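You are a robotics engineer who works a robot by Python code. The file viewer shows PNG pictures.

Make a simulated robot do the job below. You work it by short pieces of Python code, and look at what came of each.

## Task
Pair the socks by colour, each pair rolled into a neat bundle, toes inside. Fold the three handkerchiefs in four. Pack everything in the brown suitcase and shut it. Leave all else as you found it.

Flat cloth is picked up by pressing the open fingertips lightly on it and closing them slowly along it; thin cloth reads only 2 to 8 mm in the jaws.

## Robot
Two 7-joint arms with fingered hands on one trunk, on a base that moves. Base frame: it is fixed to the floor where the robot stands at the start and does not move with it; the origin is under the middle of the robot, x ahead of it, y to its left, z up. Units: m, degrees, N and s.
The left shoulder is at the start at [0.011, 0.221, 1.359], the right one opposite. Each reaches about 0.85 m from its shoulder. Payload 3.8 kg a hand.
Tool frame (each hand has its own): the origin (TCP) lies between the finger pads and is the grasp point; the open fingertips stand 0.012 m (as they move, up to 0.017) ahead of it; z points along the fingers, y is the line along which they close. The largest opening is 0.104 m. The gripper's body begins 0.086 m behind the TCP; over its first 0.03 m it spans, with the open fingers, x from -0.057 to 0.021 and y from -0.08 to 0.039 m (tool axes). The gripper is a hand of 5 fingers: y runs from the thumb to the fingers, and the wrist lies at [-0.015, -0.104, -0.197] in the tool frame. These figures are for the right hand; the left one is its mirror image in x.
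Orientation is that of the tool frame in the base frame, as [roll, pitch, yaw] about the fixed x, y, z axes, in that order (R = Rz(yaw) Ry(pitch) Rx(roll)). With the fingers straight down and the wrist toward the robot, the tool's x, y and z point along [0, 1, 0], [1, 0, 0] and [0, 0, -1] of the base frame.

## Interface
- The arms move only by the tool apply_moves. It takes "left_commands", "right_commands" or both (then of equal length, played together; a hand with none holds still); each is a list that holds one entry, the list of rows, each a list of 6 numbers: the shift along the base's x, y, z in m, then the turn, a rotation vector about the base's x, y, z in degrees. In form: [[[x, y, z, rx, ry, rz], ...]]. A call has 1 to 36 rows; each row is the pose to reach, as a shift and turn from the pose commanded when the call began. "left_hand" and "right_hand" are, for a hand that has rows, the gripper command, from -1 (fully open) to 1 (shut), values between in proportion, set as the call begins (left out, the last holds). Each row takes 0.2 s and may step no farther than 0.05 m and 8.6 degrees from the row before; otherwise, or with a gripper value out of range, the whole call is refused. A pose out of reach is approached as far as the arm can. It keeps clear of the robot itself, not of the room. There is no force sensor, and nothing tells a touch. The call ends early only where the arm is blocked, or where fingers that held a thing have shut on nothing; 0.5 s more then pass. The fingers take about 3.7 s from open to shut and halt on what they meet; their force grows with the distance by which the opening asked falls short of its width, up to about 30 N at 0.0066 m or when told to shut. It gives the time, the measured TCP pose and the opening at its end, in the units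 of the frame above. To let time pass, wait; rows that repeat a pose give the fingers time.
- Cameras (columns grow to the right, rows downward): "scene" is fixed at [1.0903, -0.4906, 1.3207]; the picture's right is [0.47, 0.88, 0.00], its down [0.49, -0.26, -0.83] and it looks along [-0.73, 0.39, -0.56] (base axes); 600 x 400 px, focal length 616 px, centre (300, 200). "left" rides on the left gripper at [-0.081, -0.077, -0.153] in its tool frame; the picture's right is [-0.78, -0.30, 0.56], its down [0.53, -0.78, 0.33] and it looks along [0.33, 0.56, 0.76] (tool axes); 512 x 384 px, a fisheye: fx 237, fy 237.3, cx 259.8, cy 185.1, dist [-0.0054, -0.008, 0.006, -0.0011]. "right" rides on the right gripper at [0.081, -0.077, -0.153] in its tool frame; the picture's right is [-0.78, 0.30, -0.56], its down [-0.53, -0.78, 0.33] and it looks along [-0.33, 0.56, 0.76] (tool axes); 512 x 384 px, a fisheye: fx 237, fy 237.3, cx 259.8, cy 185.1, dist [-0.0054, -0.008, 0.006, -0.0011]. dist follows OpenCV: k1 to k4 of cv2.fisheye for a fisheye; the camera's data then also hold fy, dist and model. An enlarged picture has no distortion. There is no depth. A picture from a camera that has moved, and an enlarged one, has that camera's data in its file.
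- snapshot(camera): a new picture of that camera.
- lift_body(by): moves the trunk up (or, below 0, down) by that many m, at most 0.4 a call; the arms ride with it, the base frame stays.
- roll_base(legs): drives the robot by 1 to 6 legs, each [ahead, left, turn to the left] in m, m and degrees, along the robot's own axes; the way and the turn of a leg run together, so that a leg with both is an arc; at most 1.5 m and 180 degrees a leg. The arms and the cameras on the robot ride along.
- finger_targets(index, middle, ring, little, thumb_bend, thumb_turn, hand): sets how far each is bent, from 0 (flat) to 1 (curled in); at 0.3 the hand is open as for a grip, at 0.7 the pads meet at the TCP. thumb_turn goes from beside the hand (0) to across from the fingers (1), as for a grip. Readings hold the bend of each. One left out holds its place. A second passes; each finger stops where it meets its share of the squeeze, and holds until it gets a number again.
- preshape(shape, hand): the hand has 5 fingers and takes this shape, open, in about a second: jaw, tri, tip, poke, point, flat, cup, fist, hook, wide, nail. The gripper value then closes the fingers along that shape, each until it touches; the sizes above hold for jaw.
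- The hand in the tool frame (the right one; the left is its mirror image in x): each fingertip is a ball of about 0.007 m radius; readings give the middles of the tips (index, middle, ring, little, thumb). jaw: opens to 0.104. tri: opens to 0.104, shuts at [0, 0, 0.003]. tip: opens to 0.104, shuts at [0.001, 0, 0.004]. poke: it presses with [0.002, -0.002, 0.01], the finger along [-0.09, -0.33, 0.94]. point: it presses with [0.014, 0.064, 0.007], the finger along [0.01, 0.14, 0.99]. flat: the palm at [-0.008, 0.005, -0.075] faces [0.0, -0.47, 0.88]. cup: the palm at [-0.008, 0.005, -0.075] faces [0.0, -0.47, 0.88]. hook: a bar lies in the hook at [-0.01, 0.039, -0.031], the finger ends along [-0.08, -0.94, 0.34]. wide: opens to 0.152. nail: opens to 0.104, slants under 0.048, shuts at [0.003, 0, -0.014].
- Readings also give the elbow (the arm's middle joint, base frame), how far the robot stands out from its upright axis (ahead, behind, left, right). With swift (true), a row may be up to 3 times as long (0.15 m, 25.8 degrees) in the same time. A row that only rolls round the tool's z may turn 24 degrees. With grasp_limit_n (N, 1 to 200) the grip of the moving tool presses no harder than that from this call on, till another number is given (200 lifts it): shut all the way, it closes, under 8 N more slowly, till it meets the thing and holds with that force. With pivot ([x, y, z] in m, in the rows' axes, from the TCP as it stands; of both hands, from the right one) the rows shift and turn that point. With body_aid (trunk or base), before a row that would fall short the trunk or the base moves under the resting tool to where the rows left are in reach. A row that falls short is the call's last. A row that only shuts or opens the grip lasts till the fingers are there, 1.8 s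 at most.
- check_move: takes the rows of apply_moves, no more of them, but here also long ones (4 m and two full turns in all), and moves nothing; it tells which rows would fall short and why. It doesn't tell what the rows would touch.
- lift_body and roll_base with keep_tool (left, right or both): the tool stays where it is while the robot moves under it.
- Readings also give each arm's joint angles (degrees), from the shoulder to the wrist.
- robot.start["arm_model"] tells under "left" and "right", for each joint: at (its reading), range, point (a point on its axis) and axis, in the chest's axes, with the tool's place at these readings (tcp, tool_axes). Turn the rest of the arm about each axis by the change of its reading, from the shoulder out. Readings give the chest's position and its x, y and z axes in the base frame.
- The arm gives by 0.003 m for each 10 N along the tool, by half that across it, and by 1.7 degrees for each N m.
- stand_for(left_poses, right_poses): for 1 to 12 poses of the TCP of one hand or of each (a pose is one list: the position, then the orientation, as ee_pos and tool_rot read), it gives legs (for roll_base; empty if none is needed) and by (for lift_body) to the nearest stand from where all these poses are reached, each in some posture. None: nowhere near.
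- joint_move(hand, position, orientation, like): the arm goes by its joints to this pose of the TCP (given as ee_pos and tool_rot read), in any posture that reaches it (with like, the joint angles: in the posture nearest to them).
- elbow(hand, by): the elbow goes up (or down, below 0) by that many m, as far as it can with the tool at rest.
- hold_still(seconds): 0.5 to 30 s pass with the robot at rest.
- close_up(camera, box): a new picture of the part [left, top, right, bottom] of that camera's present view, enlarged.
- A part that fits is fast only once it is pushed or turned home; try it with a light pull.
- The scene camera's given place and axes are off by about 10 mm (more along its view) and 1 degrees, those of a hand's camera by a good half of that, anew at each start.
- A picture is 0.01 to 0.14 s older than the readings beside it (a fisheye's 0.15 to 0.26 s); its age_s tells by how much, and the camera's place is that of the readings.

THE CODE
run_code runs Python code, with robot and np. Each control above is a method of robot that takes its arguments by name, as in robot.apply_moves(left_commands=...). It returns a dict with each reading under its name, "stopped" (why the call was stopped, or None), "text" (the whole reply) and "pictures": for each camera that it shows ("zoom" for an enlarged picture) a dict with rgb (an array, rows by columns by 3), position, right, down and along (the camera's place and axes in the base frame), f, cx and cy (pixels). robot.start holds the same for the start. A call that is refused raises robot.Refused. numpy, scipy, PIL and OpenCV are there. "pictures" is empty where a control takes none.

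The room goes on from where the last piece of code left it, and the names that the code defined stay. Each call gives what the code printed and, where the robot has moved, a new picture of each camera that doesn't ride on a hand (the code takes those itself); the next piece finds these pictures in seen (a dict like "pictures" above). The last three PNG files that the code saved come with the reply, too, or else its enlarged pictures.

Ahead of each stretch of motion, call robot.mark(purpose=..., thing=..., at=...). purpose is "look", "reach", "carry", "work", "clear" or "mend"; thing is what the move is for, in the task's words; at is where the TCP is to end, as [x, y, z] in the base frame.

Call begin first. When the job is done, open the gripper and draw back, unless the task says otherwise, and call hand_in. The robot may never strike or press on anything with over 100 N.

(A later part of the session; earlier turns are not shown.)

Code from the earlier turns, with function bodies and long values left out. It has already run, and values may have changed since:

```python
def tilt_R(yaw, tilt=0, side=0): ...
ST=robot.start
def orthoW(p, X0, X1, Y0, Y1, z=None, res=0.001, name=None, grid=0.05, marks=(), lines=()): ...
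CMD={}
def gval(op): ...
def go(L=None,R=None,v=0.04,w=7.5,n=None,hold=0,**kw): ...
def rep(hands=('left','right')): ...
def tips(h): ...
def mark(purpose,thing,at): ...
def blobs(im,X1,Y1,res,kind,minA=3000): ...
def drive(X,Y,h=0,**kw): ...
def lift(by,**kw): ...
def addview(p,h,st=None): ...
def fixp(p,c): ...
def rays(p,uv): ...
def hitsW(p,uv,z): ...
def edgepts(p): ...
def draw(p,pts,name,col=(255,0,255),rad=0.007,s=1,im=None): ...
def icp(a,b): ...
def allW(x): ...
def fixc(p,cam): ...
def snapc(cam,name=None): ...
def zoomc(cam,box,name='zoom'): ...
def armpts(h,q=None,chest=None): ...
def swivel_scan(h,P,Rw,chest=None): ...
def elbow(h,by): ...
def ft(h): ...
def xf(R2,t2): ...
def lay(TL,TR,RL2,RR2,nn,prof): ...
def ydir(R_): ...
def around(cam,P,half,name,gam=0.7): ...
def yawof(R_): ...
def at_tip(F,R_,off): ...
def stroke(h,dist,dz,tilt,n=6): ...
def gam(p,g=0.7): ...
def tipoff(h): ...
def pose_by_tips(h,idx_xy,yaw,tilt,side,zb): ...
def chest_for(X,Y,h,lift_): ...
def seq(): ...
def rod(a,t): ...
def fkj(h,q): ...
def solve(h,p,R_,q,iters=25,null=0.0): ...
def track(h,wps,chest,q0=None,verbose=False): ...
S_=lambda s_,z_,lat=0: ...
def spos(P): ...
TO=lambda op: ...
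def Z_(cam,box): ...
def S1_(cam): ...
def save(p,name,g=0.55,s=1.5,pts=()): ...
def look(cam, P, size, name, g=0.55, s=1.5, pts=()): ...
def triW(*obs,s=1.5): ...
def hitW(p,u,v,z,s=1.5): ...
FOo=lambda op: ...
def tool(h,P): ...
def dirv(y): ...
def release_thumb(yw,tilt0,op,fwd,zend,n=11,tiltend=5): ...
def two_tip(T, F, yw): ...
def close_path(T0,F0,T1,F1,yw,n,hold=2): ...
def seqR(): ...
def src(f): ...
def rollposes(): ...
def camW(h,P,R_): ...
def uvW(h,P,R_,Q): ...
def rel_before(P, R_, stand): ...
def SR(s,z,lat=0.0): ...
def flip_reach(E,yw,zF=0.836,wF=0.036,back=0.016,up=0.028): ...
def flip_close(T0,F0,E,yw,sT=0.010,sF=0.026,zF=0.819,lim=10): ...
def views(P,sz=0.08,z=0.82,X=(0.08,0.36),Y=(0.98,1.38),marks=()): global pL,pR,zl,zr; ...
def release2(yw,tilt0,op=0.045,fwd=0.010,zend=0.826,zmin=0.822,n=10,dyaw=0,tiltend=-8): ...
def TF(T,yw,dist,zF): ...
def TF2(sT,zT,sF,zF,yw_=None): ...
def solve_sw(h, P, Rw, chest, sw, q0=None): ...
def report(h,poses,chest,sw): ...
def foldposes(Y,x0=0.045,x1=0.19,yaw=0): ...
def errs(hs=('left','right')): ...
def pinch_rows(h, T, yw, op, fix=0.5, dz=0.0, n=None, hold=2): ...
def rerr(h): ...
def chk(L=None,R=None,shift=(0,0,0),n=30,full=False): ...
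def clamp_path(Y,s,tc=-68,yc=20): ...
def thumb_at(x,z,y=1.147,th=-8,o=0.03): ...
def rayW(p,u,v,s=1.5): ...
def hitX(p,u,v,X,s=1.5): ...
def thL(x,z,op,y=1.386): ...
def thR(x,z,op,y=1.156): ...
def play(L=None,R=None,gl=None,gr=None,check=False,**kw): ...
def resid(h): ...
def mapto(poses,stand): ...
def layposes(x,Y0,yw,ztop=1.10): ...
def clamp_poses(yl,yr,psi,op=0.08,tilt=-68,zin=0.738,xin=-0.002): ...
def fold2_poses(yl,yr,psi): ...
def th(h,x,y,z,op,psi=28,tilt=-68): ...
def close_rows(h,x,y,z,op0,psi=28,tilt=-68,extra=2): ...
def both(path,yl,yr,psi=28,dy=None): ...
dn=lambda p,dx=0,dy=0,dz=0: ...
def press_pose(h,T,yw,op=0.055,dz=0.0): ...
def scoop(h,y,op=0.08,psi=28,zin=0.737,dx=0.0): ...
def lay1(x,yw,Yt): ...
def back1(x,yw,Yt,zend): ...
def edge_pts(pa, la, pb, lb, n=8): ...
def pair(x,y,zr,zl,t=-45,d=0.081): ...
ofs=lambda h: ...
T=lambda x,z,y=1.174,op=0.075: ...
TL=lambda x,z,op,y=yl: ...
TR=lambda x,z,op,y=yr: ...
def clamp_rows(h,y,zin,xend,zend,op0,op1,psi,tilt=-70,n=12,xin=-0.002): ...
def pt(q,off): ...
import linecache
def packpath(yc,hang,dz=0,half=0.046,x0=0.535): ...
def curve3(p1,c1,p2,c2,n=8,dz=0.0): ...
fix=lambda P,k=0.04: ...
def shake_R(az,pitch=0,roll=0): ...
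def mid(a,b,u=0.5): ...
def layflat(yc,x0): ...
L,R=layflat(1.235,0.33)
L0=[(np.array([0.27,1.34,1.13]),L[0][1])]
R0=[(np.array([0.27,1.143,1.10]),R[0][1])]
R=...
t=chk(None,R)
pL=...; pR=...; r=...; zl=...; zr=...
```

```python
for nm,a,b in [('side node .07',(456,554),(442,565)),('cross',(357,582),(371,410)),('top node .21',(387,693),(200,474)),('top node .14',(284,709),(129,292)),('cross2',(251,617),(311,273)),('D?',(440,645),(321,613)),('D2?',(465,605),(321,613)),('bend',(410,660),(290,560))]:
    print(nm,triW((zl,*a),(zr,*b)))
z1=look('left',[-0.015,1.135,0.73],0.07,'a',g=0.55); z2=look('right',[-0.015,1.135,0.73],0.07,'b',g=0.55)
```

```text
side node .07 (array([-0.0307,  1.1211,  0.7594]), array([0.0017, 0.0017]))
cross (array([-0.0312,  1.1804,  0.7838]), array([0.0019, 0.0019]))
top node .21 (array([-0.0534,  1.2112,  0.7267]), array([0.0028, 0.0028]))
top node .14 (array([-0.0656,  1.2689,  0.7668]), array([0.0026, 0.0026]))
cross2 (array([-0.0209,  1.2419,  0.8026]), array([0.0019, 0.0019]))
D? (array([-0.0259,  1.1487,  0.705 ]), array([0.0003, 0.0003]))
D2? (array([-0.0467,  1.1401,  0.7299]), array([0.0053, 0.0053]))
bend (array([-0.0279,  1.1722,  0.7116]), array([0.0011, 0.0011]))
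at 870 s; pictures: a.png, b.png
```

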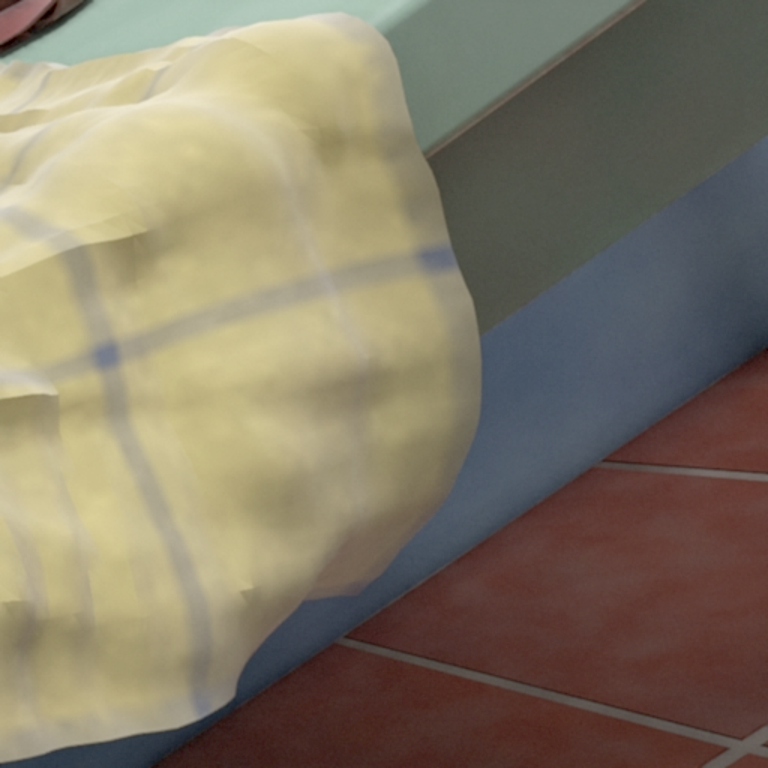

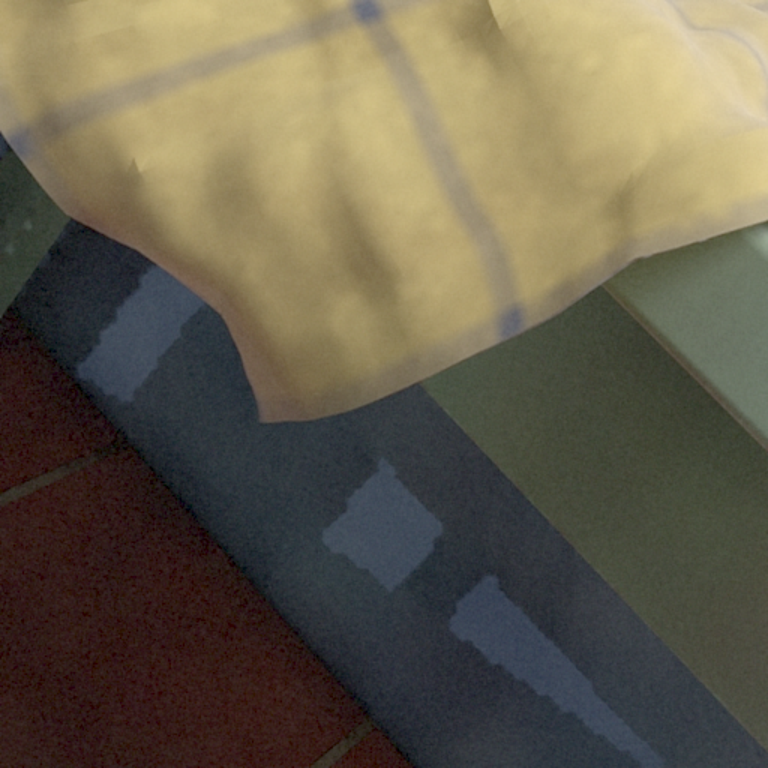

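```python
off=ofs('right'); Rp=tilt_R(20,8)
app=[(np.array([-0.05,1.09,0.87]),tilt_R(26,-20)),at_tip([0.025,1.122,0.835],Rp,off),at_tip([0.03,1.125,0.812],Rp,off)]
dwn=[at_tip([0.03,1.125,0.8015],Rp,off)]; sl=[at_tip([0.088,1.143,0.8015],Rp,off)]
t=chk(None,app+dwn+sl); print(t)
if t.startswith('every'):
    mark('work','yellow handkerchief',sl[0][0])
    r=go(None,app,v=0.03,w=7); r=go(None,dwn,v=0.005); errs(('right',))
    r=go(None,sl,v=0.01); errs(('right',))
    pR=S1_('right'); orthoW(gam(pR,0.55),-0.1,0.3,1.04,1.44,z=0.804,res=0.00055,name='a',grid=0.05)
    zl=look('left',[-0.02,1.15,0.77],0.09,'b',g=0.55); zr=look('right',[-0.02,1.16,0.77],0.09,'c',g=0.55)
```

```text
every row is in reach
t872.2 right [0.0117 1.1205 0.8189] err [ 0.0005  0.0002 -0.0002] 0.4 deg open 0.027 q [53.5, 41.5, -72.6, 107.9, 37.8, -67.1, 45.4]
t873.1 right [0.012  1.121  0.8102] err [0.0008 0.0006 0.0016] 0.4 deg open 0.027 q [52.7, 41.2, -73.0, 107.0, 36.7, -65.9, 45.5]
right z cmd 0.8086 meas 0.8102 tips z [0.803  0.8032 0.8077 0.8192 0.8098] tool [[0.0061, 0.0201, 0.0044], [-0.0102, 0.02, 0.0043], [0.0002, -0.0206, 0.0033]]
t875.1 right [0.0693 1.1386 0.8102] err [0.0001 0.0003 0.0016] 0.2 deg open 0.027 q [57.1, 32.5, -72.8, 92.4, 40.4, -63.6, 40.0]
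right z cmd 0.8086 meas 0.8102 tips z [0.8033 0.8032 0.8077 0.8192 0.8098] tool [[0.0058, 0.0206, 0.0041], [-0.0102, 0.02, 0.0043], [0.0002, -0.0206, 0.0033]]
at 875 s; pictures: scene, a.png, b.png, c.png
```

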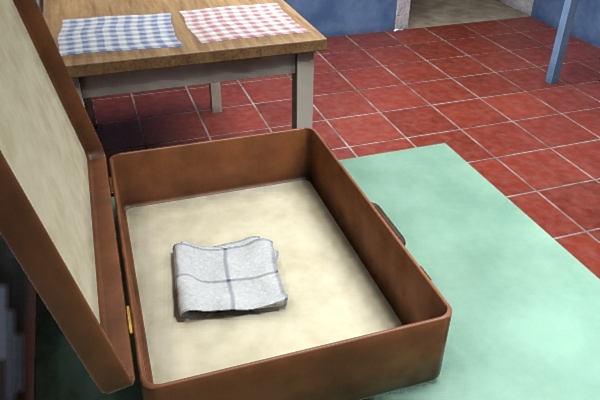

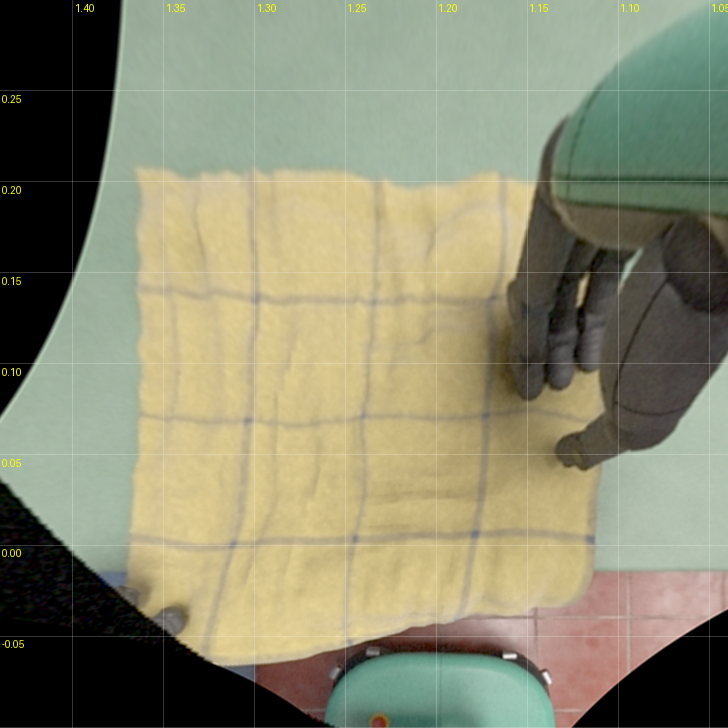

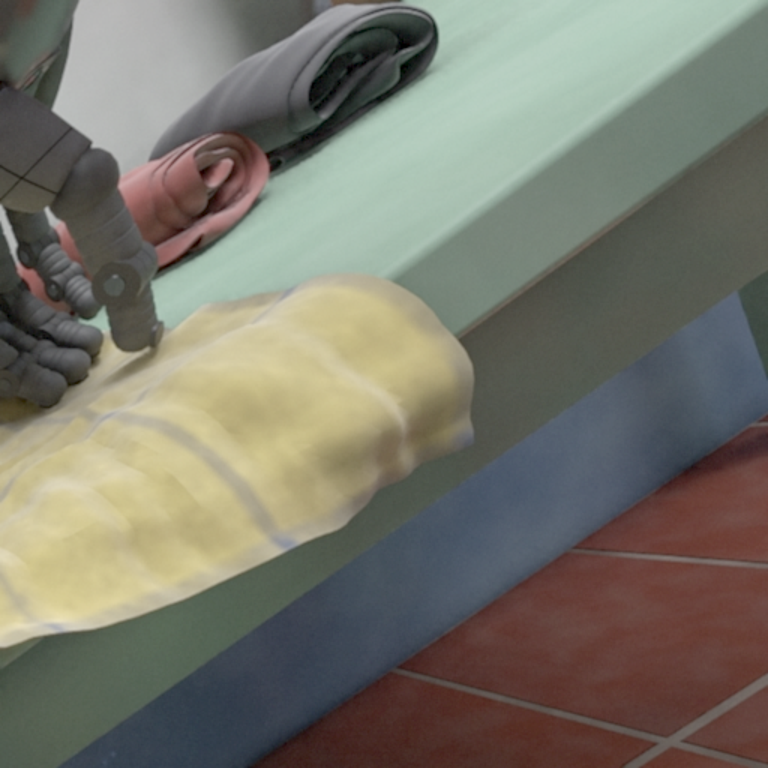

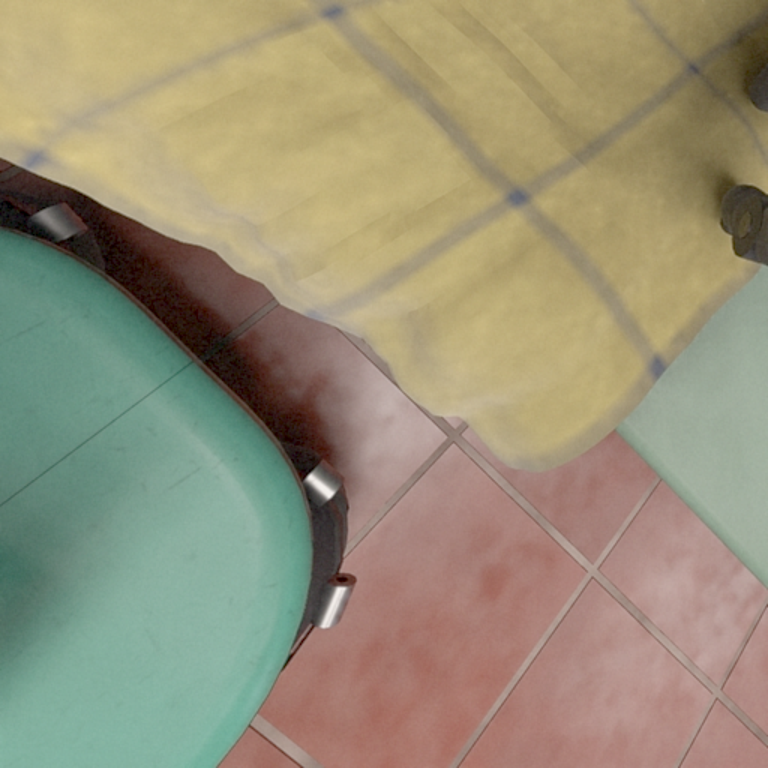

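```python
pBase=pR
print('D',hitX(zl,470,440,-0.018),hitX(zl,470,440,-0.008))
yr=1.143
aR,sR,cR=clamp_rows('right',yr,0.735,-0.041,0.790,0.08,0.064,20,xin=0.002)
pre=[dn(CMD['right'],-0.005,-0.005,0.03),(np.array([-0.05,1.10,0.875]),tilt_R(24,-35)),(np.array([-0.075,1.11,0.83]),tilt_R(24,-58))]
t=chk(None,pre+aR+sR+cR,n=36); print(t)
if t.startswith('every'):
    mark('reach','yellow handkerchief',sR[-1][0])
    r=go(None,pre[:1],v=0.02)
    r=go(None,pre[1:]+aR[:1],v=0.03,w=7,gr=gval(0.08))
    zl=look('left',[-0.02,1.14,0.765],0.06,'a',g=0.55); zr=look('right',[-0.02,1.15,0.765],0.07,'b',g=0.55)
    print(tips('right').round(3))
```

```text
D [-0.018   1.1084  0.7389] [-0.008   1.0984  0.7318]
every row is in reach
t876.2 right [0.0645 1.1334 0.8381] err [ 0.0003  0.0001 -0.0005] 0.2 deg open 0.0273 q [58.3, 34.7, -71.1, 96.9, 42.2, -67.2, 40.2]
t879.2 right [-0.0507  1.1409  0.7911] err [ 0.0005  0.0009 -0.    ] 0.3 deg open 0.0792 q [11.3, 37.9, -72.5, 90.3, -113.0, -65.1, 140.2]
[[-0.035  1.153  0.833]
 [-0.029  1.137  0.834]
 [-0.027  1.122  0.836]
 [-0.035  1.103  0.841]
 [-0.063  1.136  0.745]]
at 879 s; pictures: scene, a.png, b.png
```

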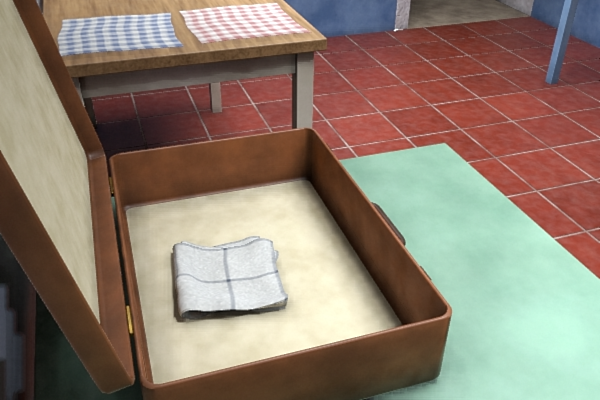

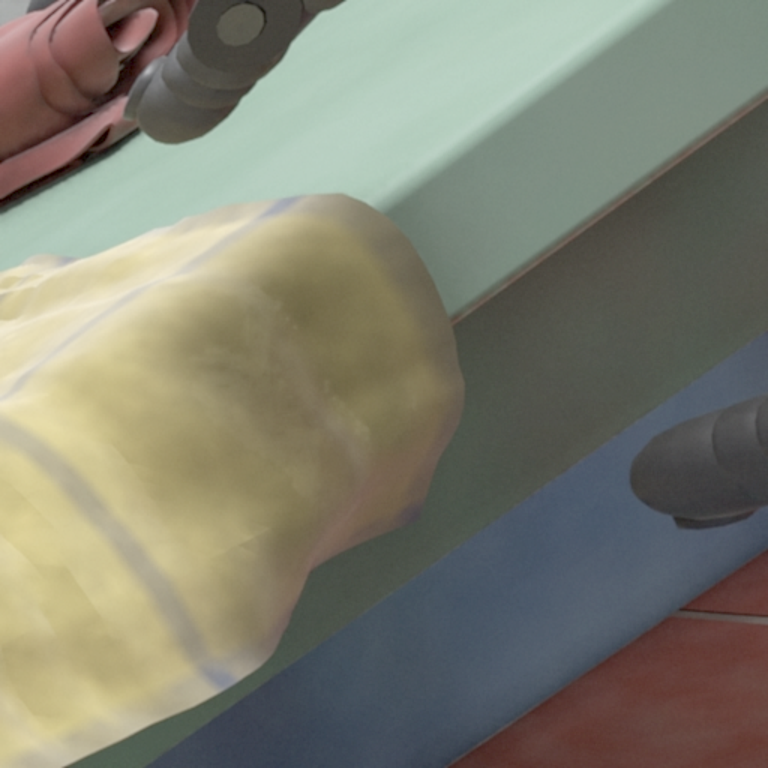

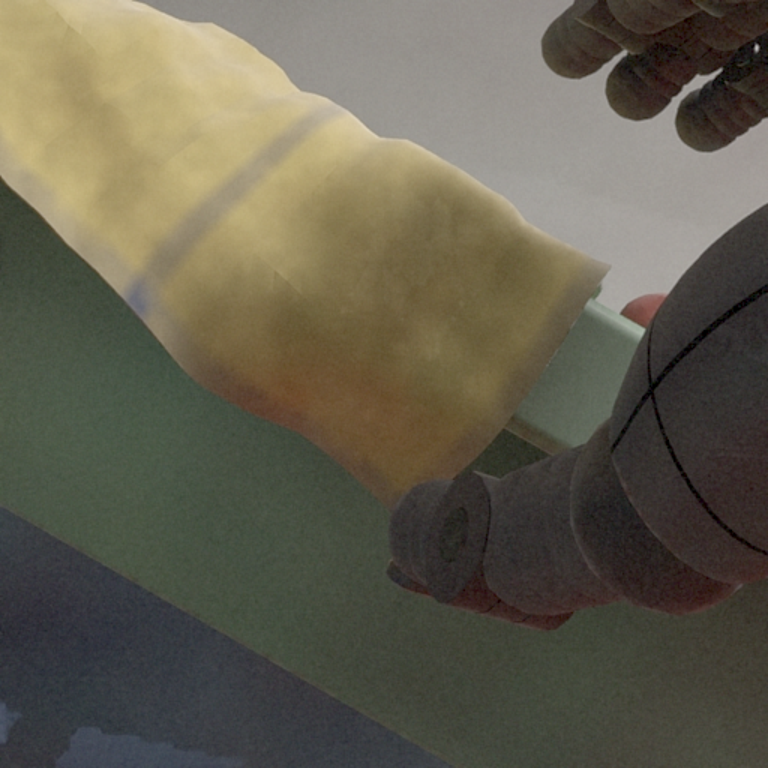

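```python
print('D',triW((zl,418,520),(zr,398,512)),'node',triW((zl,218,676),(zr,137,298)))
print(curve3(zl,[(418,520),(370,540),(310,570),(297,610),(270,660),(218,690)],zr,[(410,525),(350,468),(300,432),(250,412),(195,380),(160,340),(128,305)],8))
print('side',curve3(zl,[(418,520),(435,470),(462,410),(455,330),(420,255),(370,205)],zr,[(400,520),(440,495),(470,465),(510,420),(550,360),(590,295),(608,268)],7))
print('thumb',triW((zl,675,472),(zr,435,522)),tips('right')[4])
```

```text
D (array([-0.0236,  1.137 ,  0.7422]), array([0.0005, 0.0005])) node (array([-0.0453,  1.1965,  0.7549]), array([0.0006, 0.0006]))
[[-0.0203  1.1338  0.7403  0.0002  0.    ]
 [-0.0197  1.1405  0.7418  0.0002  8.    ]
 [-0.0203  1.1483  0.7437  0.0002 17.    ]
 [-0.0198  1.1552  0.7446  0.     25.    ]
 [-0.0288  1.1673  0.7457  0.0002 39.    ]
 [-0.0345  1.1771  0.746   0.     51.    ]
 [-0.0397  1.1869  0.7485  0.0002 64.    ]
 [-0.0437  1.1963  0.7521  0.     77.    ]]
side [[-0.0221  1.1355  0.7414  0.0004  1.    ]
 [-0.0254  1.131   0.751   0.     15.    ]
 [-0.0313  1.129   0.761   0.0002 28.    ]
 [-0.033   1.1271  0.772   0.0002 43.    ]
 [-0.0328  1.1258  0.7822  0.0002 56.    ]
 [-0.0312  1.1248  0.7925  0.0002 69.    ]
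 [-0.0256  1.1229  0.8007  0.0002 78.    ]]
thumb (array([-0.0619,  1.1348,  0.7498]), array([0.0012, 0.0012])) [-0.0634  1.136   0.7453]
at 879 s; pictures: none, as the robot has not moved
```

```python
yr=1.150
aR,sR,cR=clamp_rows('right',yr,0.722,-0.043,0.790,0.08,0.064,20,xin=0.002)
t=chk(None,aR[1:]+sR+cR,n=36); print(t)
if t.startswith('every'):
    r=go(None,aR[1:],v=0.02,w=5)
    if resid('right')[0]<0.004: r=play(None,sR,gr=gval(0.064))
    zl=look('left',[-0.04,1.15,0.795],0.06,'a',g=0.55); zr=look('right',[-0.04,1.16,0.795],0.06,'b',g=0.55)
```

```text
every row is in reach
t880.8 right [0.0153 1.1557 0.7678] err [ 0.0005  0.001  -0.0003] 0.2 deg open 0.0792 q [19.0, 28.8, -72.3, 75.2, -113.0, -62.2, 146.8]
t883.6 right [-0.0322  1.154   0.8286] err [ 0.0006  0.0003 -0.    ] 0.3 deg open 0.0638 q [12.5, 39.2, -70.2, 97.7, -108.7, -59.8, 134.4]
at 884 s; pictures: scene, a.png, b.png
```

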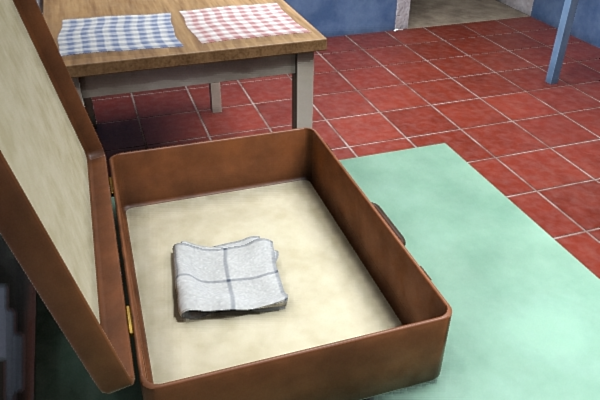

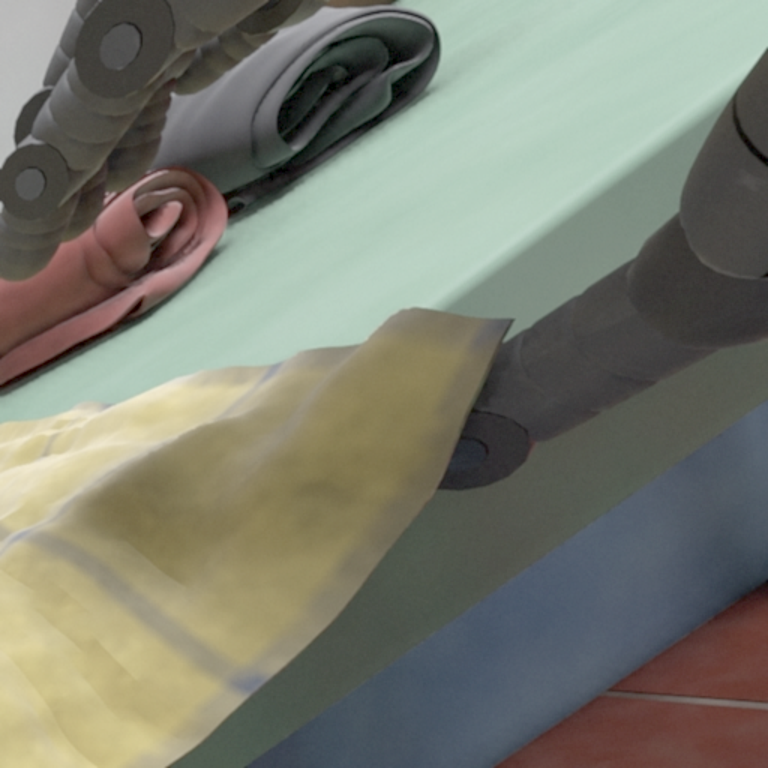

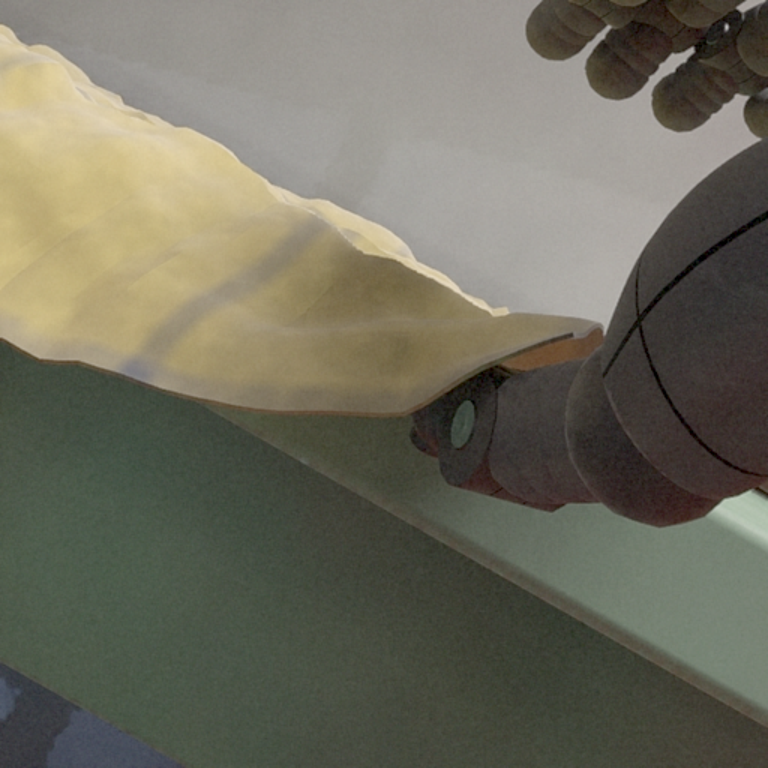

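```python
r=play(None,cR,gr=1,grasp_limit_n=12); ft('right')
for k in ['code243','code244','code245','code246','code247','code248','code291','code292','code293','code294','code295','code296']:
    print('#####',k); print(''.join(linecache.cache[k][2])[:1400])
zl=look('left',[-0.04,1.15,0.795],0.06,'a',g=0.55)
```

```text
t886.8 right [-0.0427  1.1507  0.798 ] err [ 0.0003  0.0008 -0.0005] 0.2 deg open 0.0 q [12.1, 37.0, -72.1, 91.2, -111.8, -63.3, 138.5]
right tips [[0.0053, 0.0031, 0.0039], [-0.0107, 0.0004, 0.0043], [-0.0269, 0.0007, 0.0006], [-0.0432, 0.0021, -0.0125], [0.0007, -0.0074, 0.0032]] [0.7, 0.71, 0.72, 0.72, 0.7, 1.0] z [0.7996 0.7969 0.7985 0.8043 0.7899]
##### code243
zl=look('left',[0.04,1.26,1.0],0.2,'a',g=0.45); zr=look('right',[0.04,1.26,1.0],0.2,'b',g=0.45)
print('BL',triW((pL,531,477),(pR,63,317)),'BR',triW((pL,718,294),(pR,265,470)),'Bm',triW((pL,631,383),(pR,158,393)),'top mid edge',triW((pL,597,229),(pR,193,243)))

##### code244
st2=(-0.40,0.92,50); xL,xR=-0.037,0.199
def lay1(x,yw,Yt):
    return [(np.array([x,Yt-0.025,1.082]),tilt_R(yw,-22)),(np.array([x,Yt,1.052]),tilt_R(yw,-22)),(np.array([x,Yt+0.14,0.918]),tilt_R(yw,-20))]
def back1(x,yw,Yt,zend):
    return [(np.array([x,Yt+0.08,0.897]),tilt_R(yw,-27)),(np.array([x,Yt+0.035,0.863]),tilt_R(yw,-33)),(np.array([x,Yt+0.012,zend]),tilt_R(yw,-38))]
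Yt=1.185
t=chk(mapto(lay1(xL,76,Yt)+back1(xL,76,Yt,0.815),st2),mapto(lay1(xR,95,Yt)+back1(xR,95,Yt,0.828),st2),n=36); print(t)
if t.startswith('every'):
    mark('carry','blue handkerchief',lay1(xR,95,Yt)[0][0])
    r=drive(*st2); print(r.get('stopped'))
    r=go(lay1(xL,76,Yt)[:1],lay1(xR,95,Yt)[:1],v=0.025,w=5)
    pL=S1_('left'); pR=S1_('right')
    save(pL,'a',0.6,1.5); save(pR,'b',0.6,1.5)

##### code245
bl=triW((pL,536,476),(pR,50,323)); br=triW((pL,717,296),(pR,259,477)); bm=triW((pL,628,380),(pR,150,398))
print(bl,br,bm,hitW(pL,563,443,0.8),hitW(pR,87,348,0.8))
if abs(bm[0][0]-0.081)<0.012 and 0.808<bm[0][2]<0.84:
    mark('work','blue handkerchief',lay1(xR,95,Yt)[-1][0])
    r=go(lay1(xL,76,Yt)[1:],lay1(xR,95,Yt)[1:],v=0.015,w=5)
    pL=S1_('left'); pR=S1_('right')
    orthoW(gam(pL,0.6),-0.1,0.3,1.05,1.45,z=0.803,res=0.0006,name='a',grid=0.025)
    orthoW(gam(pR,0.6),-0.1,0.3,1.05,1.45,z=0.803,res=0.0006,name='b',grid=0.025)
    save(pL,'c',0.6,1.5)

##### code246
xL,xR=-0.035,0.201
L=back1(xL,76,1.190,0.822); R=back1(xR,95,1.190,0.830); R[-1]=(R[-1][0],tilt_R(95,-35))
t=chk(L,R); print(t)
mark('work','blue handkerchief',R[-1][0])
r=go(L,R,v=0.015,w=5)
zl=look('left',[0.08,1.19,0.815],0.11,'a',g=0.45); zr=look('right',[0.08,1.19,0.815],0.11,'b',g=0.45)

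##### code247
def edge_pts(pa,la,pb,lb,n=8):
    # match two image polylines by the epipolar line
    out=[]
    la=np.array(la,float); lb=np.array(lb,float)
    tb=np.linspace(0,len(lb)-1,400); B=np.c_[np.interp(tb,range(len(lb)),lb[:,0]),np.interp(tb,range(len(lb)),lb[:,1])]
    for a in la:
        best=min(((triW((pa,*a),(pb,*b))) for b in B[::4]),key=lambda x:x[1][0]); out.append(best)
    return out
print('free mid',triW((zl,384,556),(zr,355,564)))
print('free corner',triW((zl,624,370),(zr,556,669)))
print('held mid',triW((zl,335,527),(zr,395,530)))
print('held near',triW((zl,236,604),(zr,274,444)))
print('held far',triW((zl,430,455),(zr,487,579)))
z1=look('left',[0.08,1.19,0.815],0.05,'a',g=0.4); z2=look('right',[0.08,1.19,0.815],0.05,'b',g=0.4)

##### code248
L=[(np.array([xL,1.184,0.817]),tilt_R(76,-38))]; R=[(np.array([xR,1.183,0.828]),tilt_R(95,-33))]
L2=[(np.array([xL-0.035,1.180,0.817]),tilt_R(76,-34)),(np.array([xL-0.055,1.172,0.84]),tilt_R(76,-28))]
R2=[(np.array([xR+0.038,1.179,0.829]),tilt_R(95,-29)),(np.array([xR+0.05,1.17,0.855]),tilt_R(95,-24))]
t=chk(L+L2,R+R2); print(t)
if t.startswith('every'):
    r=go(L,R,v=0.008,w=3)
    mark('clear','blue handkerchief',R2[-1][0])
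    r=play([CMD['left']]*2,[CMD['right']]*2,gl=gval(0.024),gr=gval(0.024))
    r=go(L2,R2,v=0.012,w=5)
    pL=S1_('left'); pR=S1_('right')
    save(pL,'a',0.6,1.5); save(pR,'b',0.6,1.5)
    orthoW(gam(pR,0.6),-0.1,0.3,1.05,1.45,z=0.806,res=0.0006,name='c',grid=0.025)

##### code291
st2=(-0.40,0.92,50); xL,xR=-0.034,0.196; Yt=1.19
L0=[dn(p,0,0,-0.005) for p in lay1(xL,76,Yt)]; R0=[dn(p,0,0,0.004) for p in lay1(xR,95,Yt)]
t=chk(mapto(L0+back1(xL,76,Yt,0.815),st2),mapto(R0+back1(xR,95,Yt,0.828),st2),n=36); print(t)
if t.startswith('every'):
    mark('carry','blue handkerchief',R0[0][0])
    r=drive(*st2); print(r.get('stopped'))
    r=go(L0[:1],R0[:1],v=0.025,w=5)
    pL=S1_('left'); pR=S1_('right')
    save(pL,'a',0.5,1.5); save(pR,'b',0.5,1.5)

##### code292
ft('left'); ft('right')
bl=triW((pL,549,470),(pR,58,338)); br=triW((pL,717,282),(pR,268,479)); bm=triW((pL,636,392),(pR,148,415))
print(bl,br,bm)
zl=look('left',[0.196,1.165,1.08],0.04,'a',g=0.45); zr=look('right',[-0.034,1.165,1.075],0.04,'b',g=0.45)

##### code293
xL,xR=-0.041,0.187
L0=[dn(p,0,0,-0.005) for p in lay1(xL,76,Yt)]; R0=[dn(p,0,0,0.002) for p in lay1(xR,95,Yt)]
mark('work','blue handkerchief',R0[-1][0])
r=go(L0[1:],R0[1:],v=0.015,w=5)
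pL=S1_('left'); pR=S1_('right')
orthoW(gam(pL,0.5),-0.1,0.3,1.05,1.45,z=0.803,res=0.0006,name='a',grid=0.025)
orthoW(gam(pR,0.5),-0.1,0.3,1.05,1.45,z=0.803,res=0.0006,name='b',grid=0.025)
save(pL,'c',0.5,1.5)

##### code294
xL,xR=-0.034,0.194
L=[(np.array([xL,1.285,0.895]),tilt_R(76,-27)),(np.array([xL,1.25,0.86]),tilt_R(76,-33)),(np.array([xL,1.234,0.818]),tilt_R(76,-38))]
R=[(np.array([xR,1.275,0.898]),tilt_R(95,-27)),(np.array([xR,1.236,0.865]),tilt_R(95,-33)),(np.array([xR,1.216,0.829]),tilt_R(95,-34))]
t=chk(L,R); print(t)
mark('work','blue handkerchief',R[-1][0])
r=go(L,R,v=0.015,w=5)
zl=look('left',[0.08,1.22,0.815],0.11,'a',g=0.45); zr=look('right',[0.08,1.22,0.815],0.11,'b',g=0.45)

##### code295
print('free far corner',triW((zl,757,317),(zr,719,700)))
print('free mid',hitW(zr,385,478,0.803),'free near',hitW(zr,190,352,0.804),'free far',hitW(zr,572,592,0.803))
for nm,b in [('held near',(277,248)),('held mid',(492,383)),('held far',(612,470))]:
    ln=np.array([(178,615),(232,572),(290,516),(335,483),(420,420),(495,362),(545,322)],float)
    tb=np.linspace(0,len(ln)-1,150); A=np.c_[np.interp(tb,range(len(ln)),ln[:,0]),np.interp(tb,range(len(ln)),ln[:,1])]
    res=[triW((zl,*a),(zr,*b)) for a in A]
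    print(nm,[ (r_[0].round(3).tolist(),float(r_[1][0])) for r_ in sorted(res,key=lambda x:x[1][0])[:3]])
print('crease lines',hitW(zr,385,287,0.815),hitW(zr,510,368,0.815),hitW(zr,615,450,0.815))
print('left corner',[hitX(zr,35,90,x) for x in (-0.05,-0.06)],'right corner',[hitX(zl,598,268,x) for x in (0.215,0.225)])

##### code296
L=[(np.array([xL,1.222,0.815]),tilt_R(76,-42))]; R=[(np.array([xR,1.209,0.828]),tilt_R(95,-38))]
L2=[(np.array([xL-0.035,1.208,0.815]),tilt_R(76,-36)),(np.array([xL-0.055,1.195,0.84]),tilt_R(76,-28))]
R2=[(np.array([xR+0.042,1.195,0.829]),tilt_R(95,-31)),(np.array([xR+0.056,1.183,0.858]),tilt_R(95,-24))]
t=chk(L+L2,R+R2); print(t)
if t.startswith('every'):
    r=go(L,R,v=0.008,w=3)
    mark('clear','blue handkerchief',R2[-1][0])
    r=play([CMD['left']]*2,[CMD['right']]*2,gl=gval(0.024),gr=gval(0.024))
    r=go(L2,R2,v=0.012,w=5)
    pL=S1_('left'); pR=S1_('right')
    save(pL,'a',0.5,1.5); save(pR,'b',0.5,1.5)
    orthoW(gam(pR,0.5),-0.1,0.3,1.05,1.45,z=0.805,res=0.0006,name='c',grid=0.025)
at 887 s; pictures: scene, a.png
```

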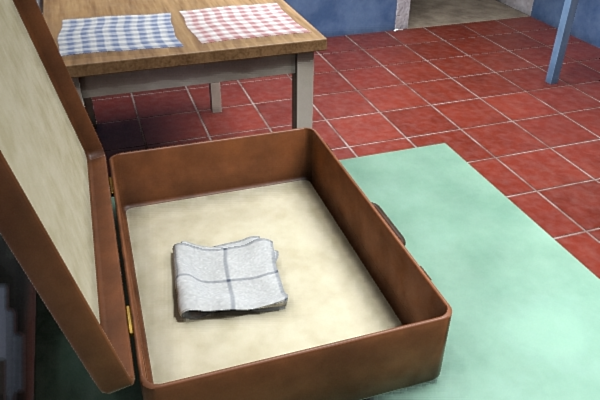

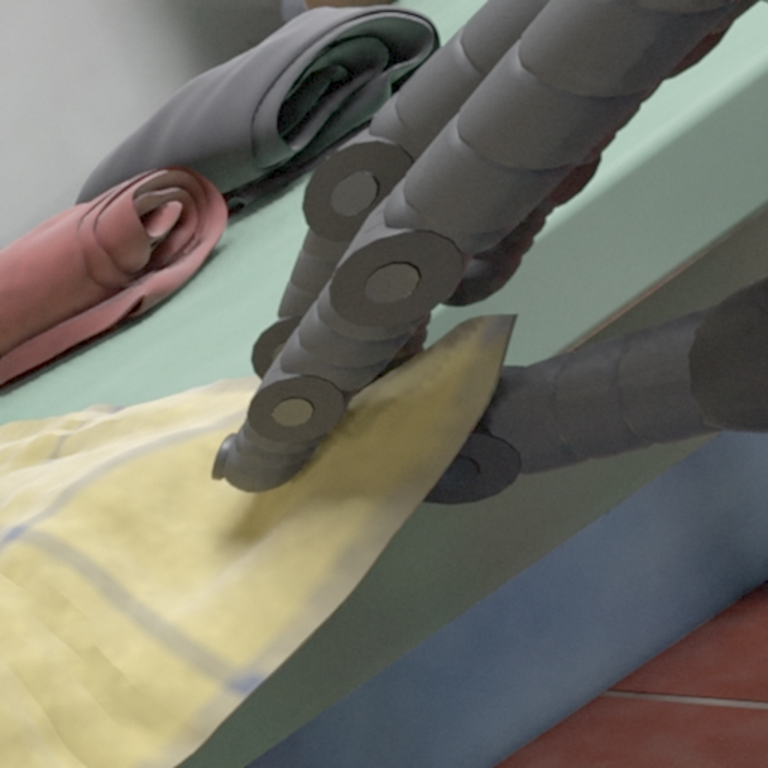

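```python
L=[(np.array([-0.03,1.343,0.85]),tilt_R(-15,-42)),(np.array([0.01,1.345,0.95]),tilt_R(-15,-36)),(np.array([0.045,1.346,1.06]),tilt_R(-15,-26)),(np.array([0.05,1.346,1.11]),tilt_R(-12,-22))]
R=[(np.array([-0.03,1.146,0.845]),tilt_R(18,-58)),(np.array([0.01,1.14,0.95]),tilt_R(16,-42)),(np.array([0.045,1.138,1.06]),tilt_R(15,-28)),(np.array([0.05,1.138,1.11]),tilt_R(15,-22))]
st2=(-0.40,0.92,50); xL,xR=-0.032,0.176; Yt=1.19
t=chk(L,R,n=30); print(t)
if t.startswith('every'):
    mark('work','yellow handkerchief',R[-1][0])
    r=go(L,R,v=0.025,w=5)
    print(ST['stands out'])
    zl=look('left',[0.05,1.24,1.0],0.19,'a',g=0.55); zr=look('right',[0.05,1.24,1.0],0.19,'b',g=0.55)
    L0=lay1(xL,76,Yt); R0=lay1(xR,95,Yt)
    print(chk(mapto(L0+back1(xL,76,Yt,0.815),st2),mapto(R0+back1(xR,95,Yt,0.828),st2),n=36))
```

```text
every row is in reach
t890.3 left [0.0504 1.3478 1.1094] err [ 0.0004  0.0018 -0.0006] 0.2 deg open 0.0026 q [103.2, 69.0, -89.4, 133.7, 46.5, -62.2, 65.5]
t890.3 right [0.0505 1.1381 1.1094] err [ 0.0005  0.0001 -0.0006] 0.4 deg open 0.0 q [57.4, 36.7, -43.5, 128.8, 29.6, -86.2, 46.0]
[0.54, 0.33, 0.55, 0.45]
every row is in reach
at 891 s; pictures: scene, a.png, b.png
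```

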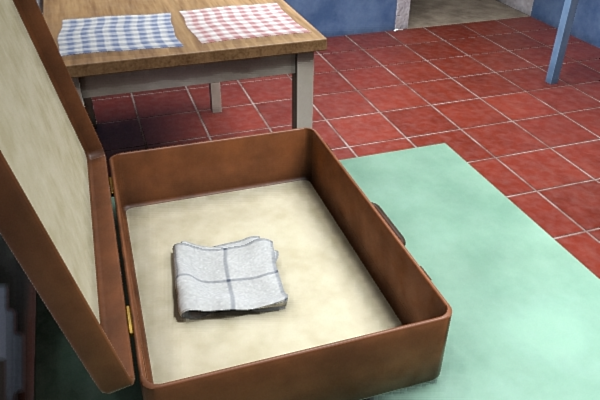

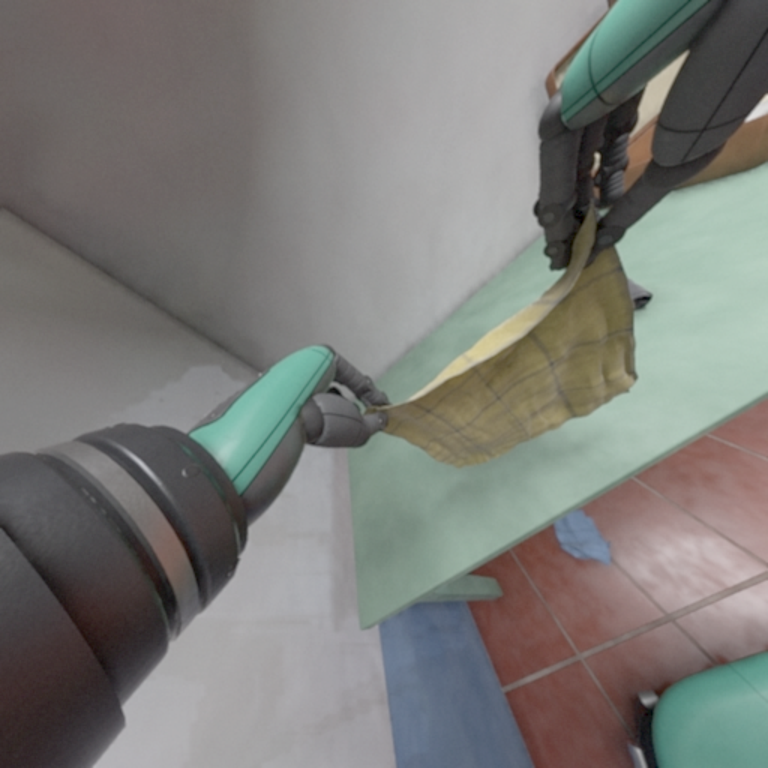

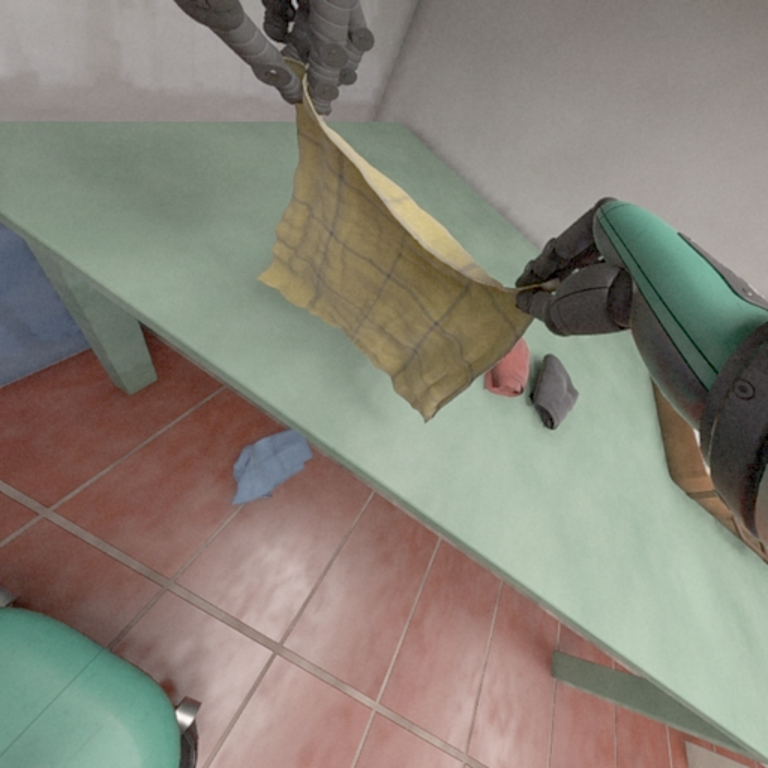

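```python
print(triW((zl,460,466),(zr,258,278)),triW((zl,630,391),(zr,426,421)))
mark('carry','yellow handkerchief',R0[0][0])
r=drive(*st2); print(r.get('stopped'))
if not r.get('stopped'):
    r=go(L0[:1],R0[:1],v=0.025,w=5)
    pL=S1_('left'); pR=S1_('right')
    save(pL,'a',0.55,1.5); save(pR,'b',0.55,1.5)
```

```text
(array([0.0398, 1.3333, 0.9265]), array([0.0167, 0.0167])) (array([0.033 , 1.0966, 0.8805]), array([0.002, 0.002]))
base [-0.397   0.9176 51.1   ]
t893.9 left [-0.2031  1.3991  1.1092] err [0. 0. 0.] 0.0 deg open 0.0026 q [103.1, 68.9, -89.3, 133.6, 46.6, -62.1, 65.6]
t893.9 right [-0.0386  1.27    1.1096] err [0. 0. 0.] 0.0 deg open 0.0 q [57.4, 36.6, -43.5, 128.8, 29.5, -86.2, 46.0]
None
t897.0 left [-0.0306  1.1631  1.0824] err [ 0.0014 -0.0019  0.0004] 0.2 deg open 0.0026 q [110.4, -11.4, -96.6, 94.2, 56.6, -115.5, 121.4]
t897.0 right [0.1769 1.1633 1.0819] err [ 0.0009 -0.0017 -0.0001] 0.2 deg open 0.0 q [39.9, 64.1, -17.5, 98.4, 98.3, -59.3, -30.1]
at 897 s; pictures: scene, a.png, b.png
```

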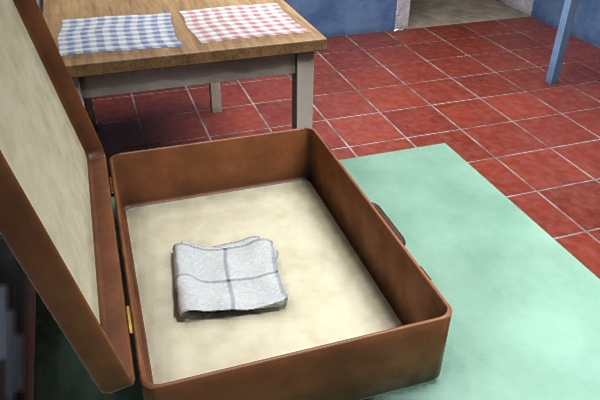

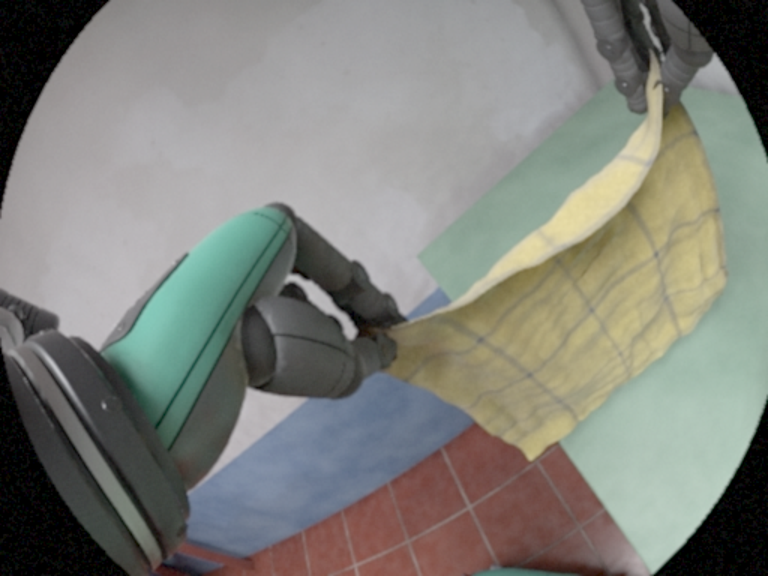

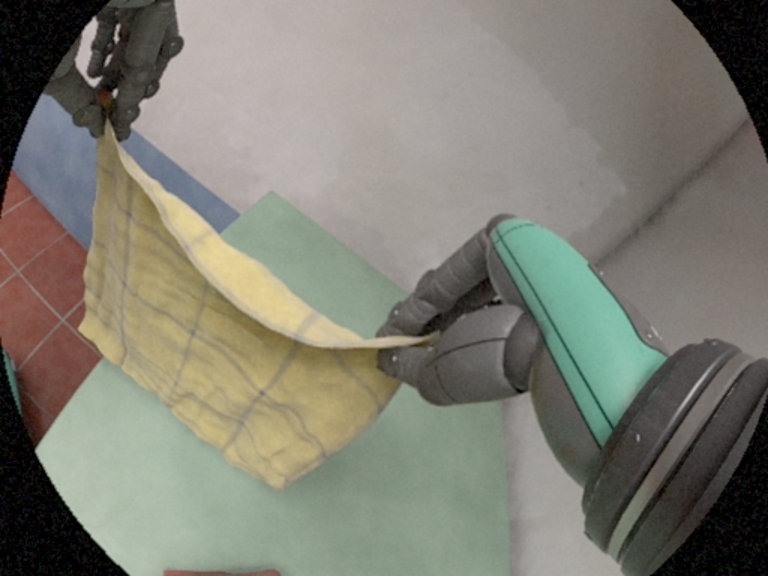

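```python
print('BL',triW((pL,531,461),(pR,79,330)),'BR',triW((pL,726,283),(pR,279,489)),'Bm',triW((pL,632,377),(pR,168,405)),'B3',triW((pL,682,334),(pR,222,452)))
print('cross',triW((pL,659,258),(pR,262,393)),triW((pL,593,314),(pR,186,354)))
print('top mid',triW((pL,557,252),(pR,188,247)))
zl=look('left',[0.176,1.165,1.08],0.05,'a',g=0.55); zr=look('right',[-0.032,1.165,1.075],0.05,'b',g=0.55)
```

```text
BL (array([-0.0439,  1.1649,  0.8352]), array([0.001, 0.001])) BR (array([0.2064, 1.1286, 0.8903]), array([0., 0.])) Bm (array([0.0835, 1.1522, 0.8638]), array([0.0016, 0.0016])) B3 (array([0.1503, 1.1447, 0.8588]), array([0.0006, 0.0006]))
cross (array([0.1415, 1.1581, 0.9737]), array([0.0021, 0.0021])) (array([0.078 , 1.1663, 0.9597]), array([0.0063, 0.0063]))
top mid (array([0.0597, 1.1411, 1.0719]), array([0.0011, 0.0011]))
at 898 s; pictures: a.png, b.png
```

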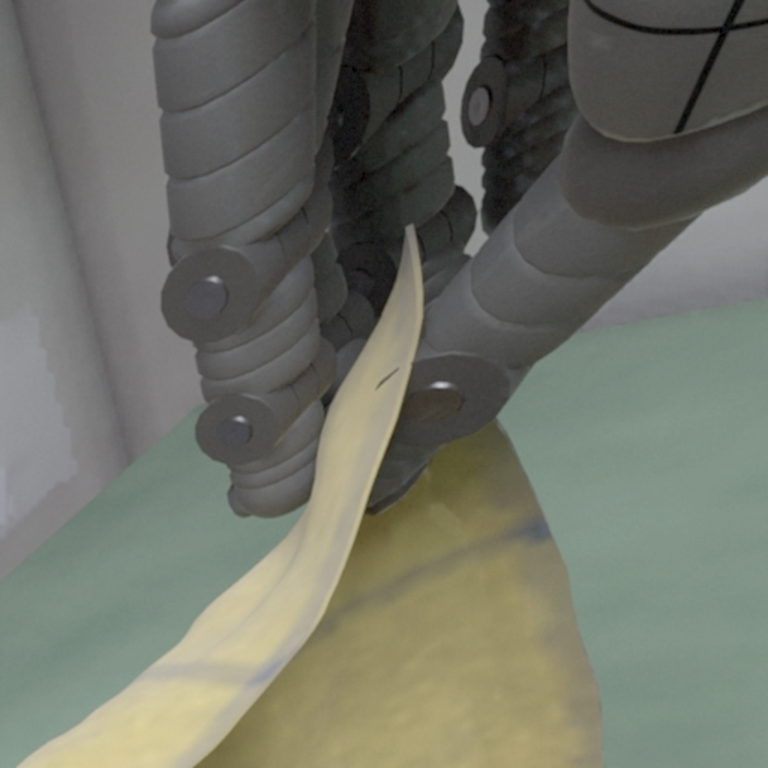

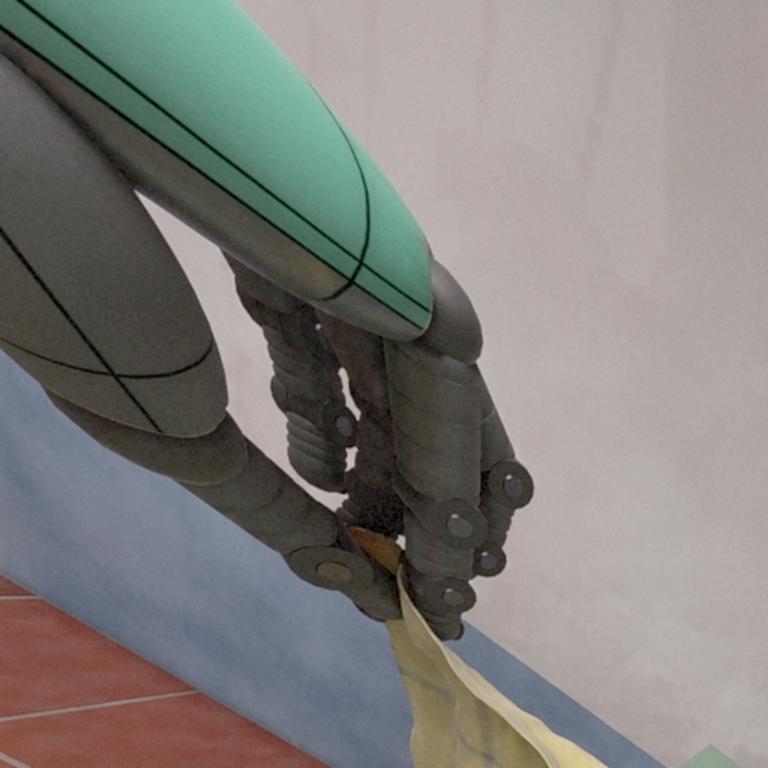

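```python
xL,xR=-0.043,0.174
def l1(x,yw,hang): return [(np.array([x,Yt-0.018,0.80+hang+0.018]),tilt_R(yw,-22)),(np.array([x,Yt+0.003,0.80+hang-0.008]),tilt_R(yw,-22)),(np.array([x,Yt+0.138,0.80+hang-0.138]),tilt_R(yw,-20))]
L0=l1(xL,76,0.247); R0=l1(xR,95,0.229)
t=chk(L0,R0); print(t)
if t.startswith('every'):
    mark('work','yellow handkerchief',R0[-1][0])
    r=go(L0,R0,v=0.015,w=5)
    pL=S1_('left'); pR=S1_('right')
    orthoW(gam(pL,0.55),-0.1,0.3,1.05,1.45,z=0.803,res=0.0006,name='a',grid=0.025)
    orthoW(gam(pR,0.55),-0.1,0.3,1.05,1.45,z=0.803,res=0.0006,name='b',grid=0.025)
    save(pL,'c',0.55,1.5)
```

```text
every row is in reach
t902.7 left [-0.0409  1.3257  0.9096] err [ 0.0021 -0.0023  0.0006] 0.2 deg open 0.0026 q [90.6, 6.8, -110.0, 90.0, 33.2, -94.2, 117.6]
t902.7 right [0.175  1.3257 0.8913] err [ 0.001  -0.0023  0.0003] 0.2 deg open 0.0 q [51.0, 30.0, -34.7, 60.7, 82.6, -47.8, -47.6]
at 903 s; pictures: scene, a.png, b.png, c.png
```

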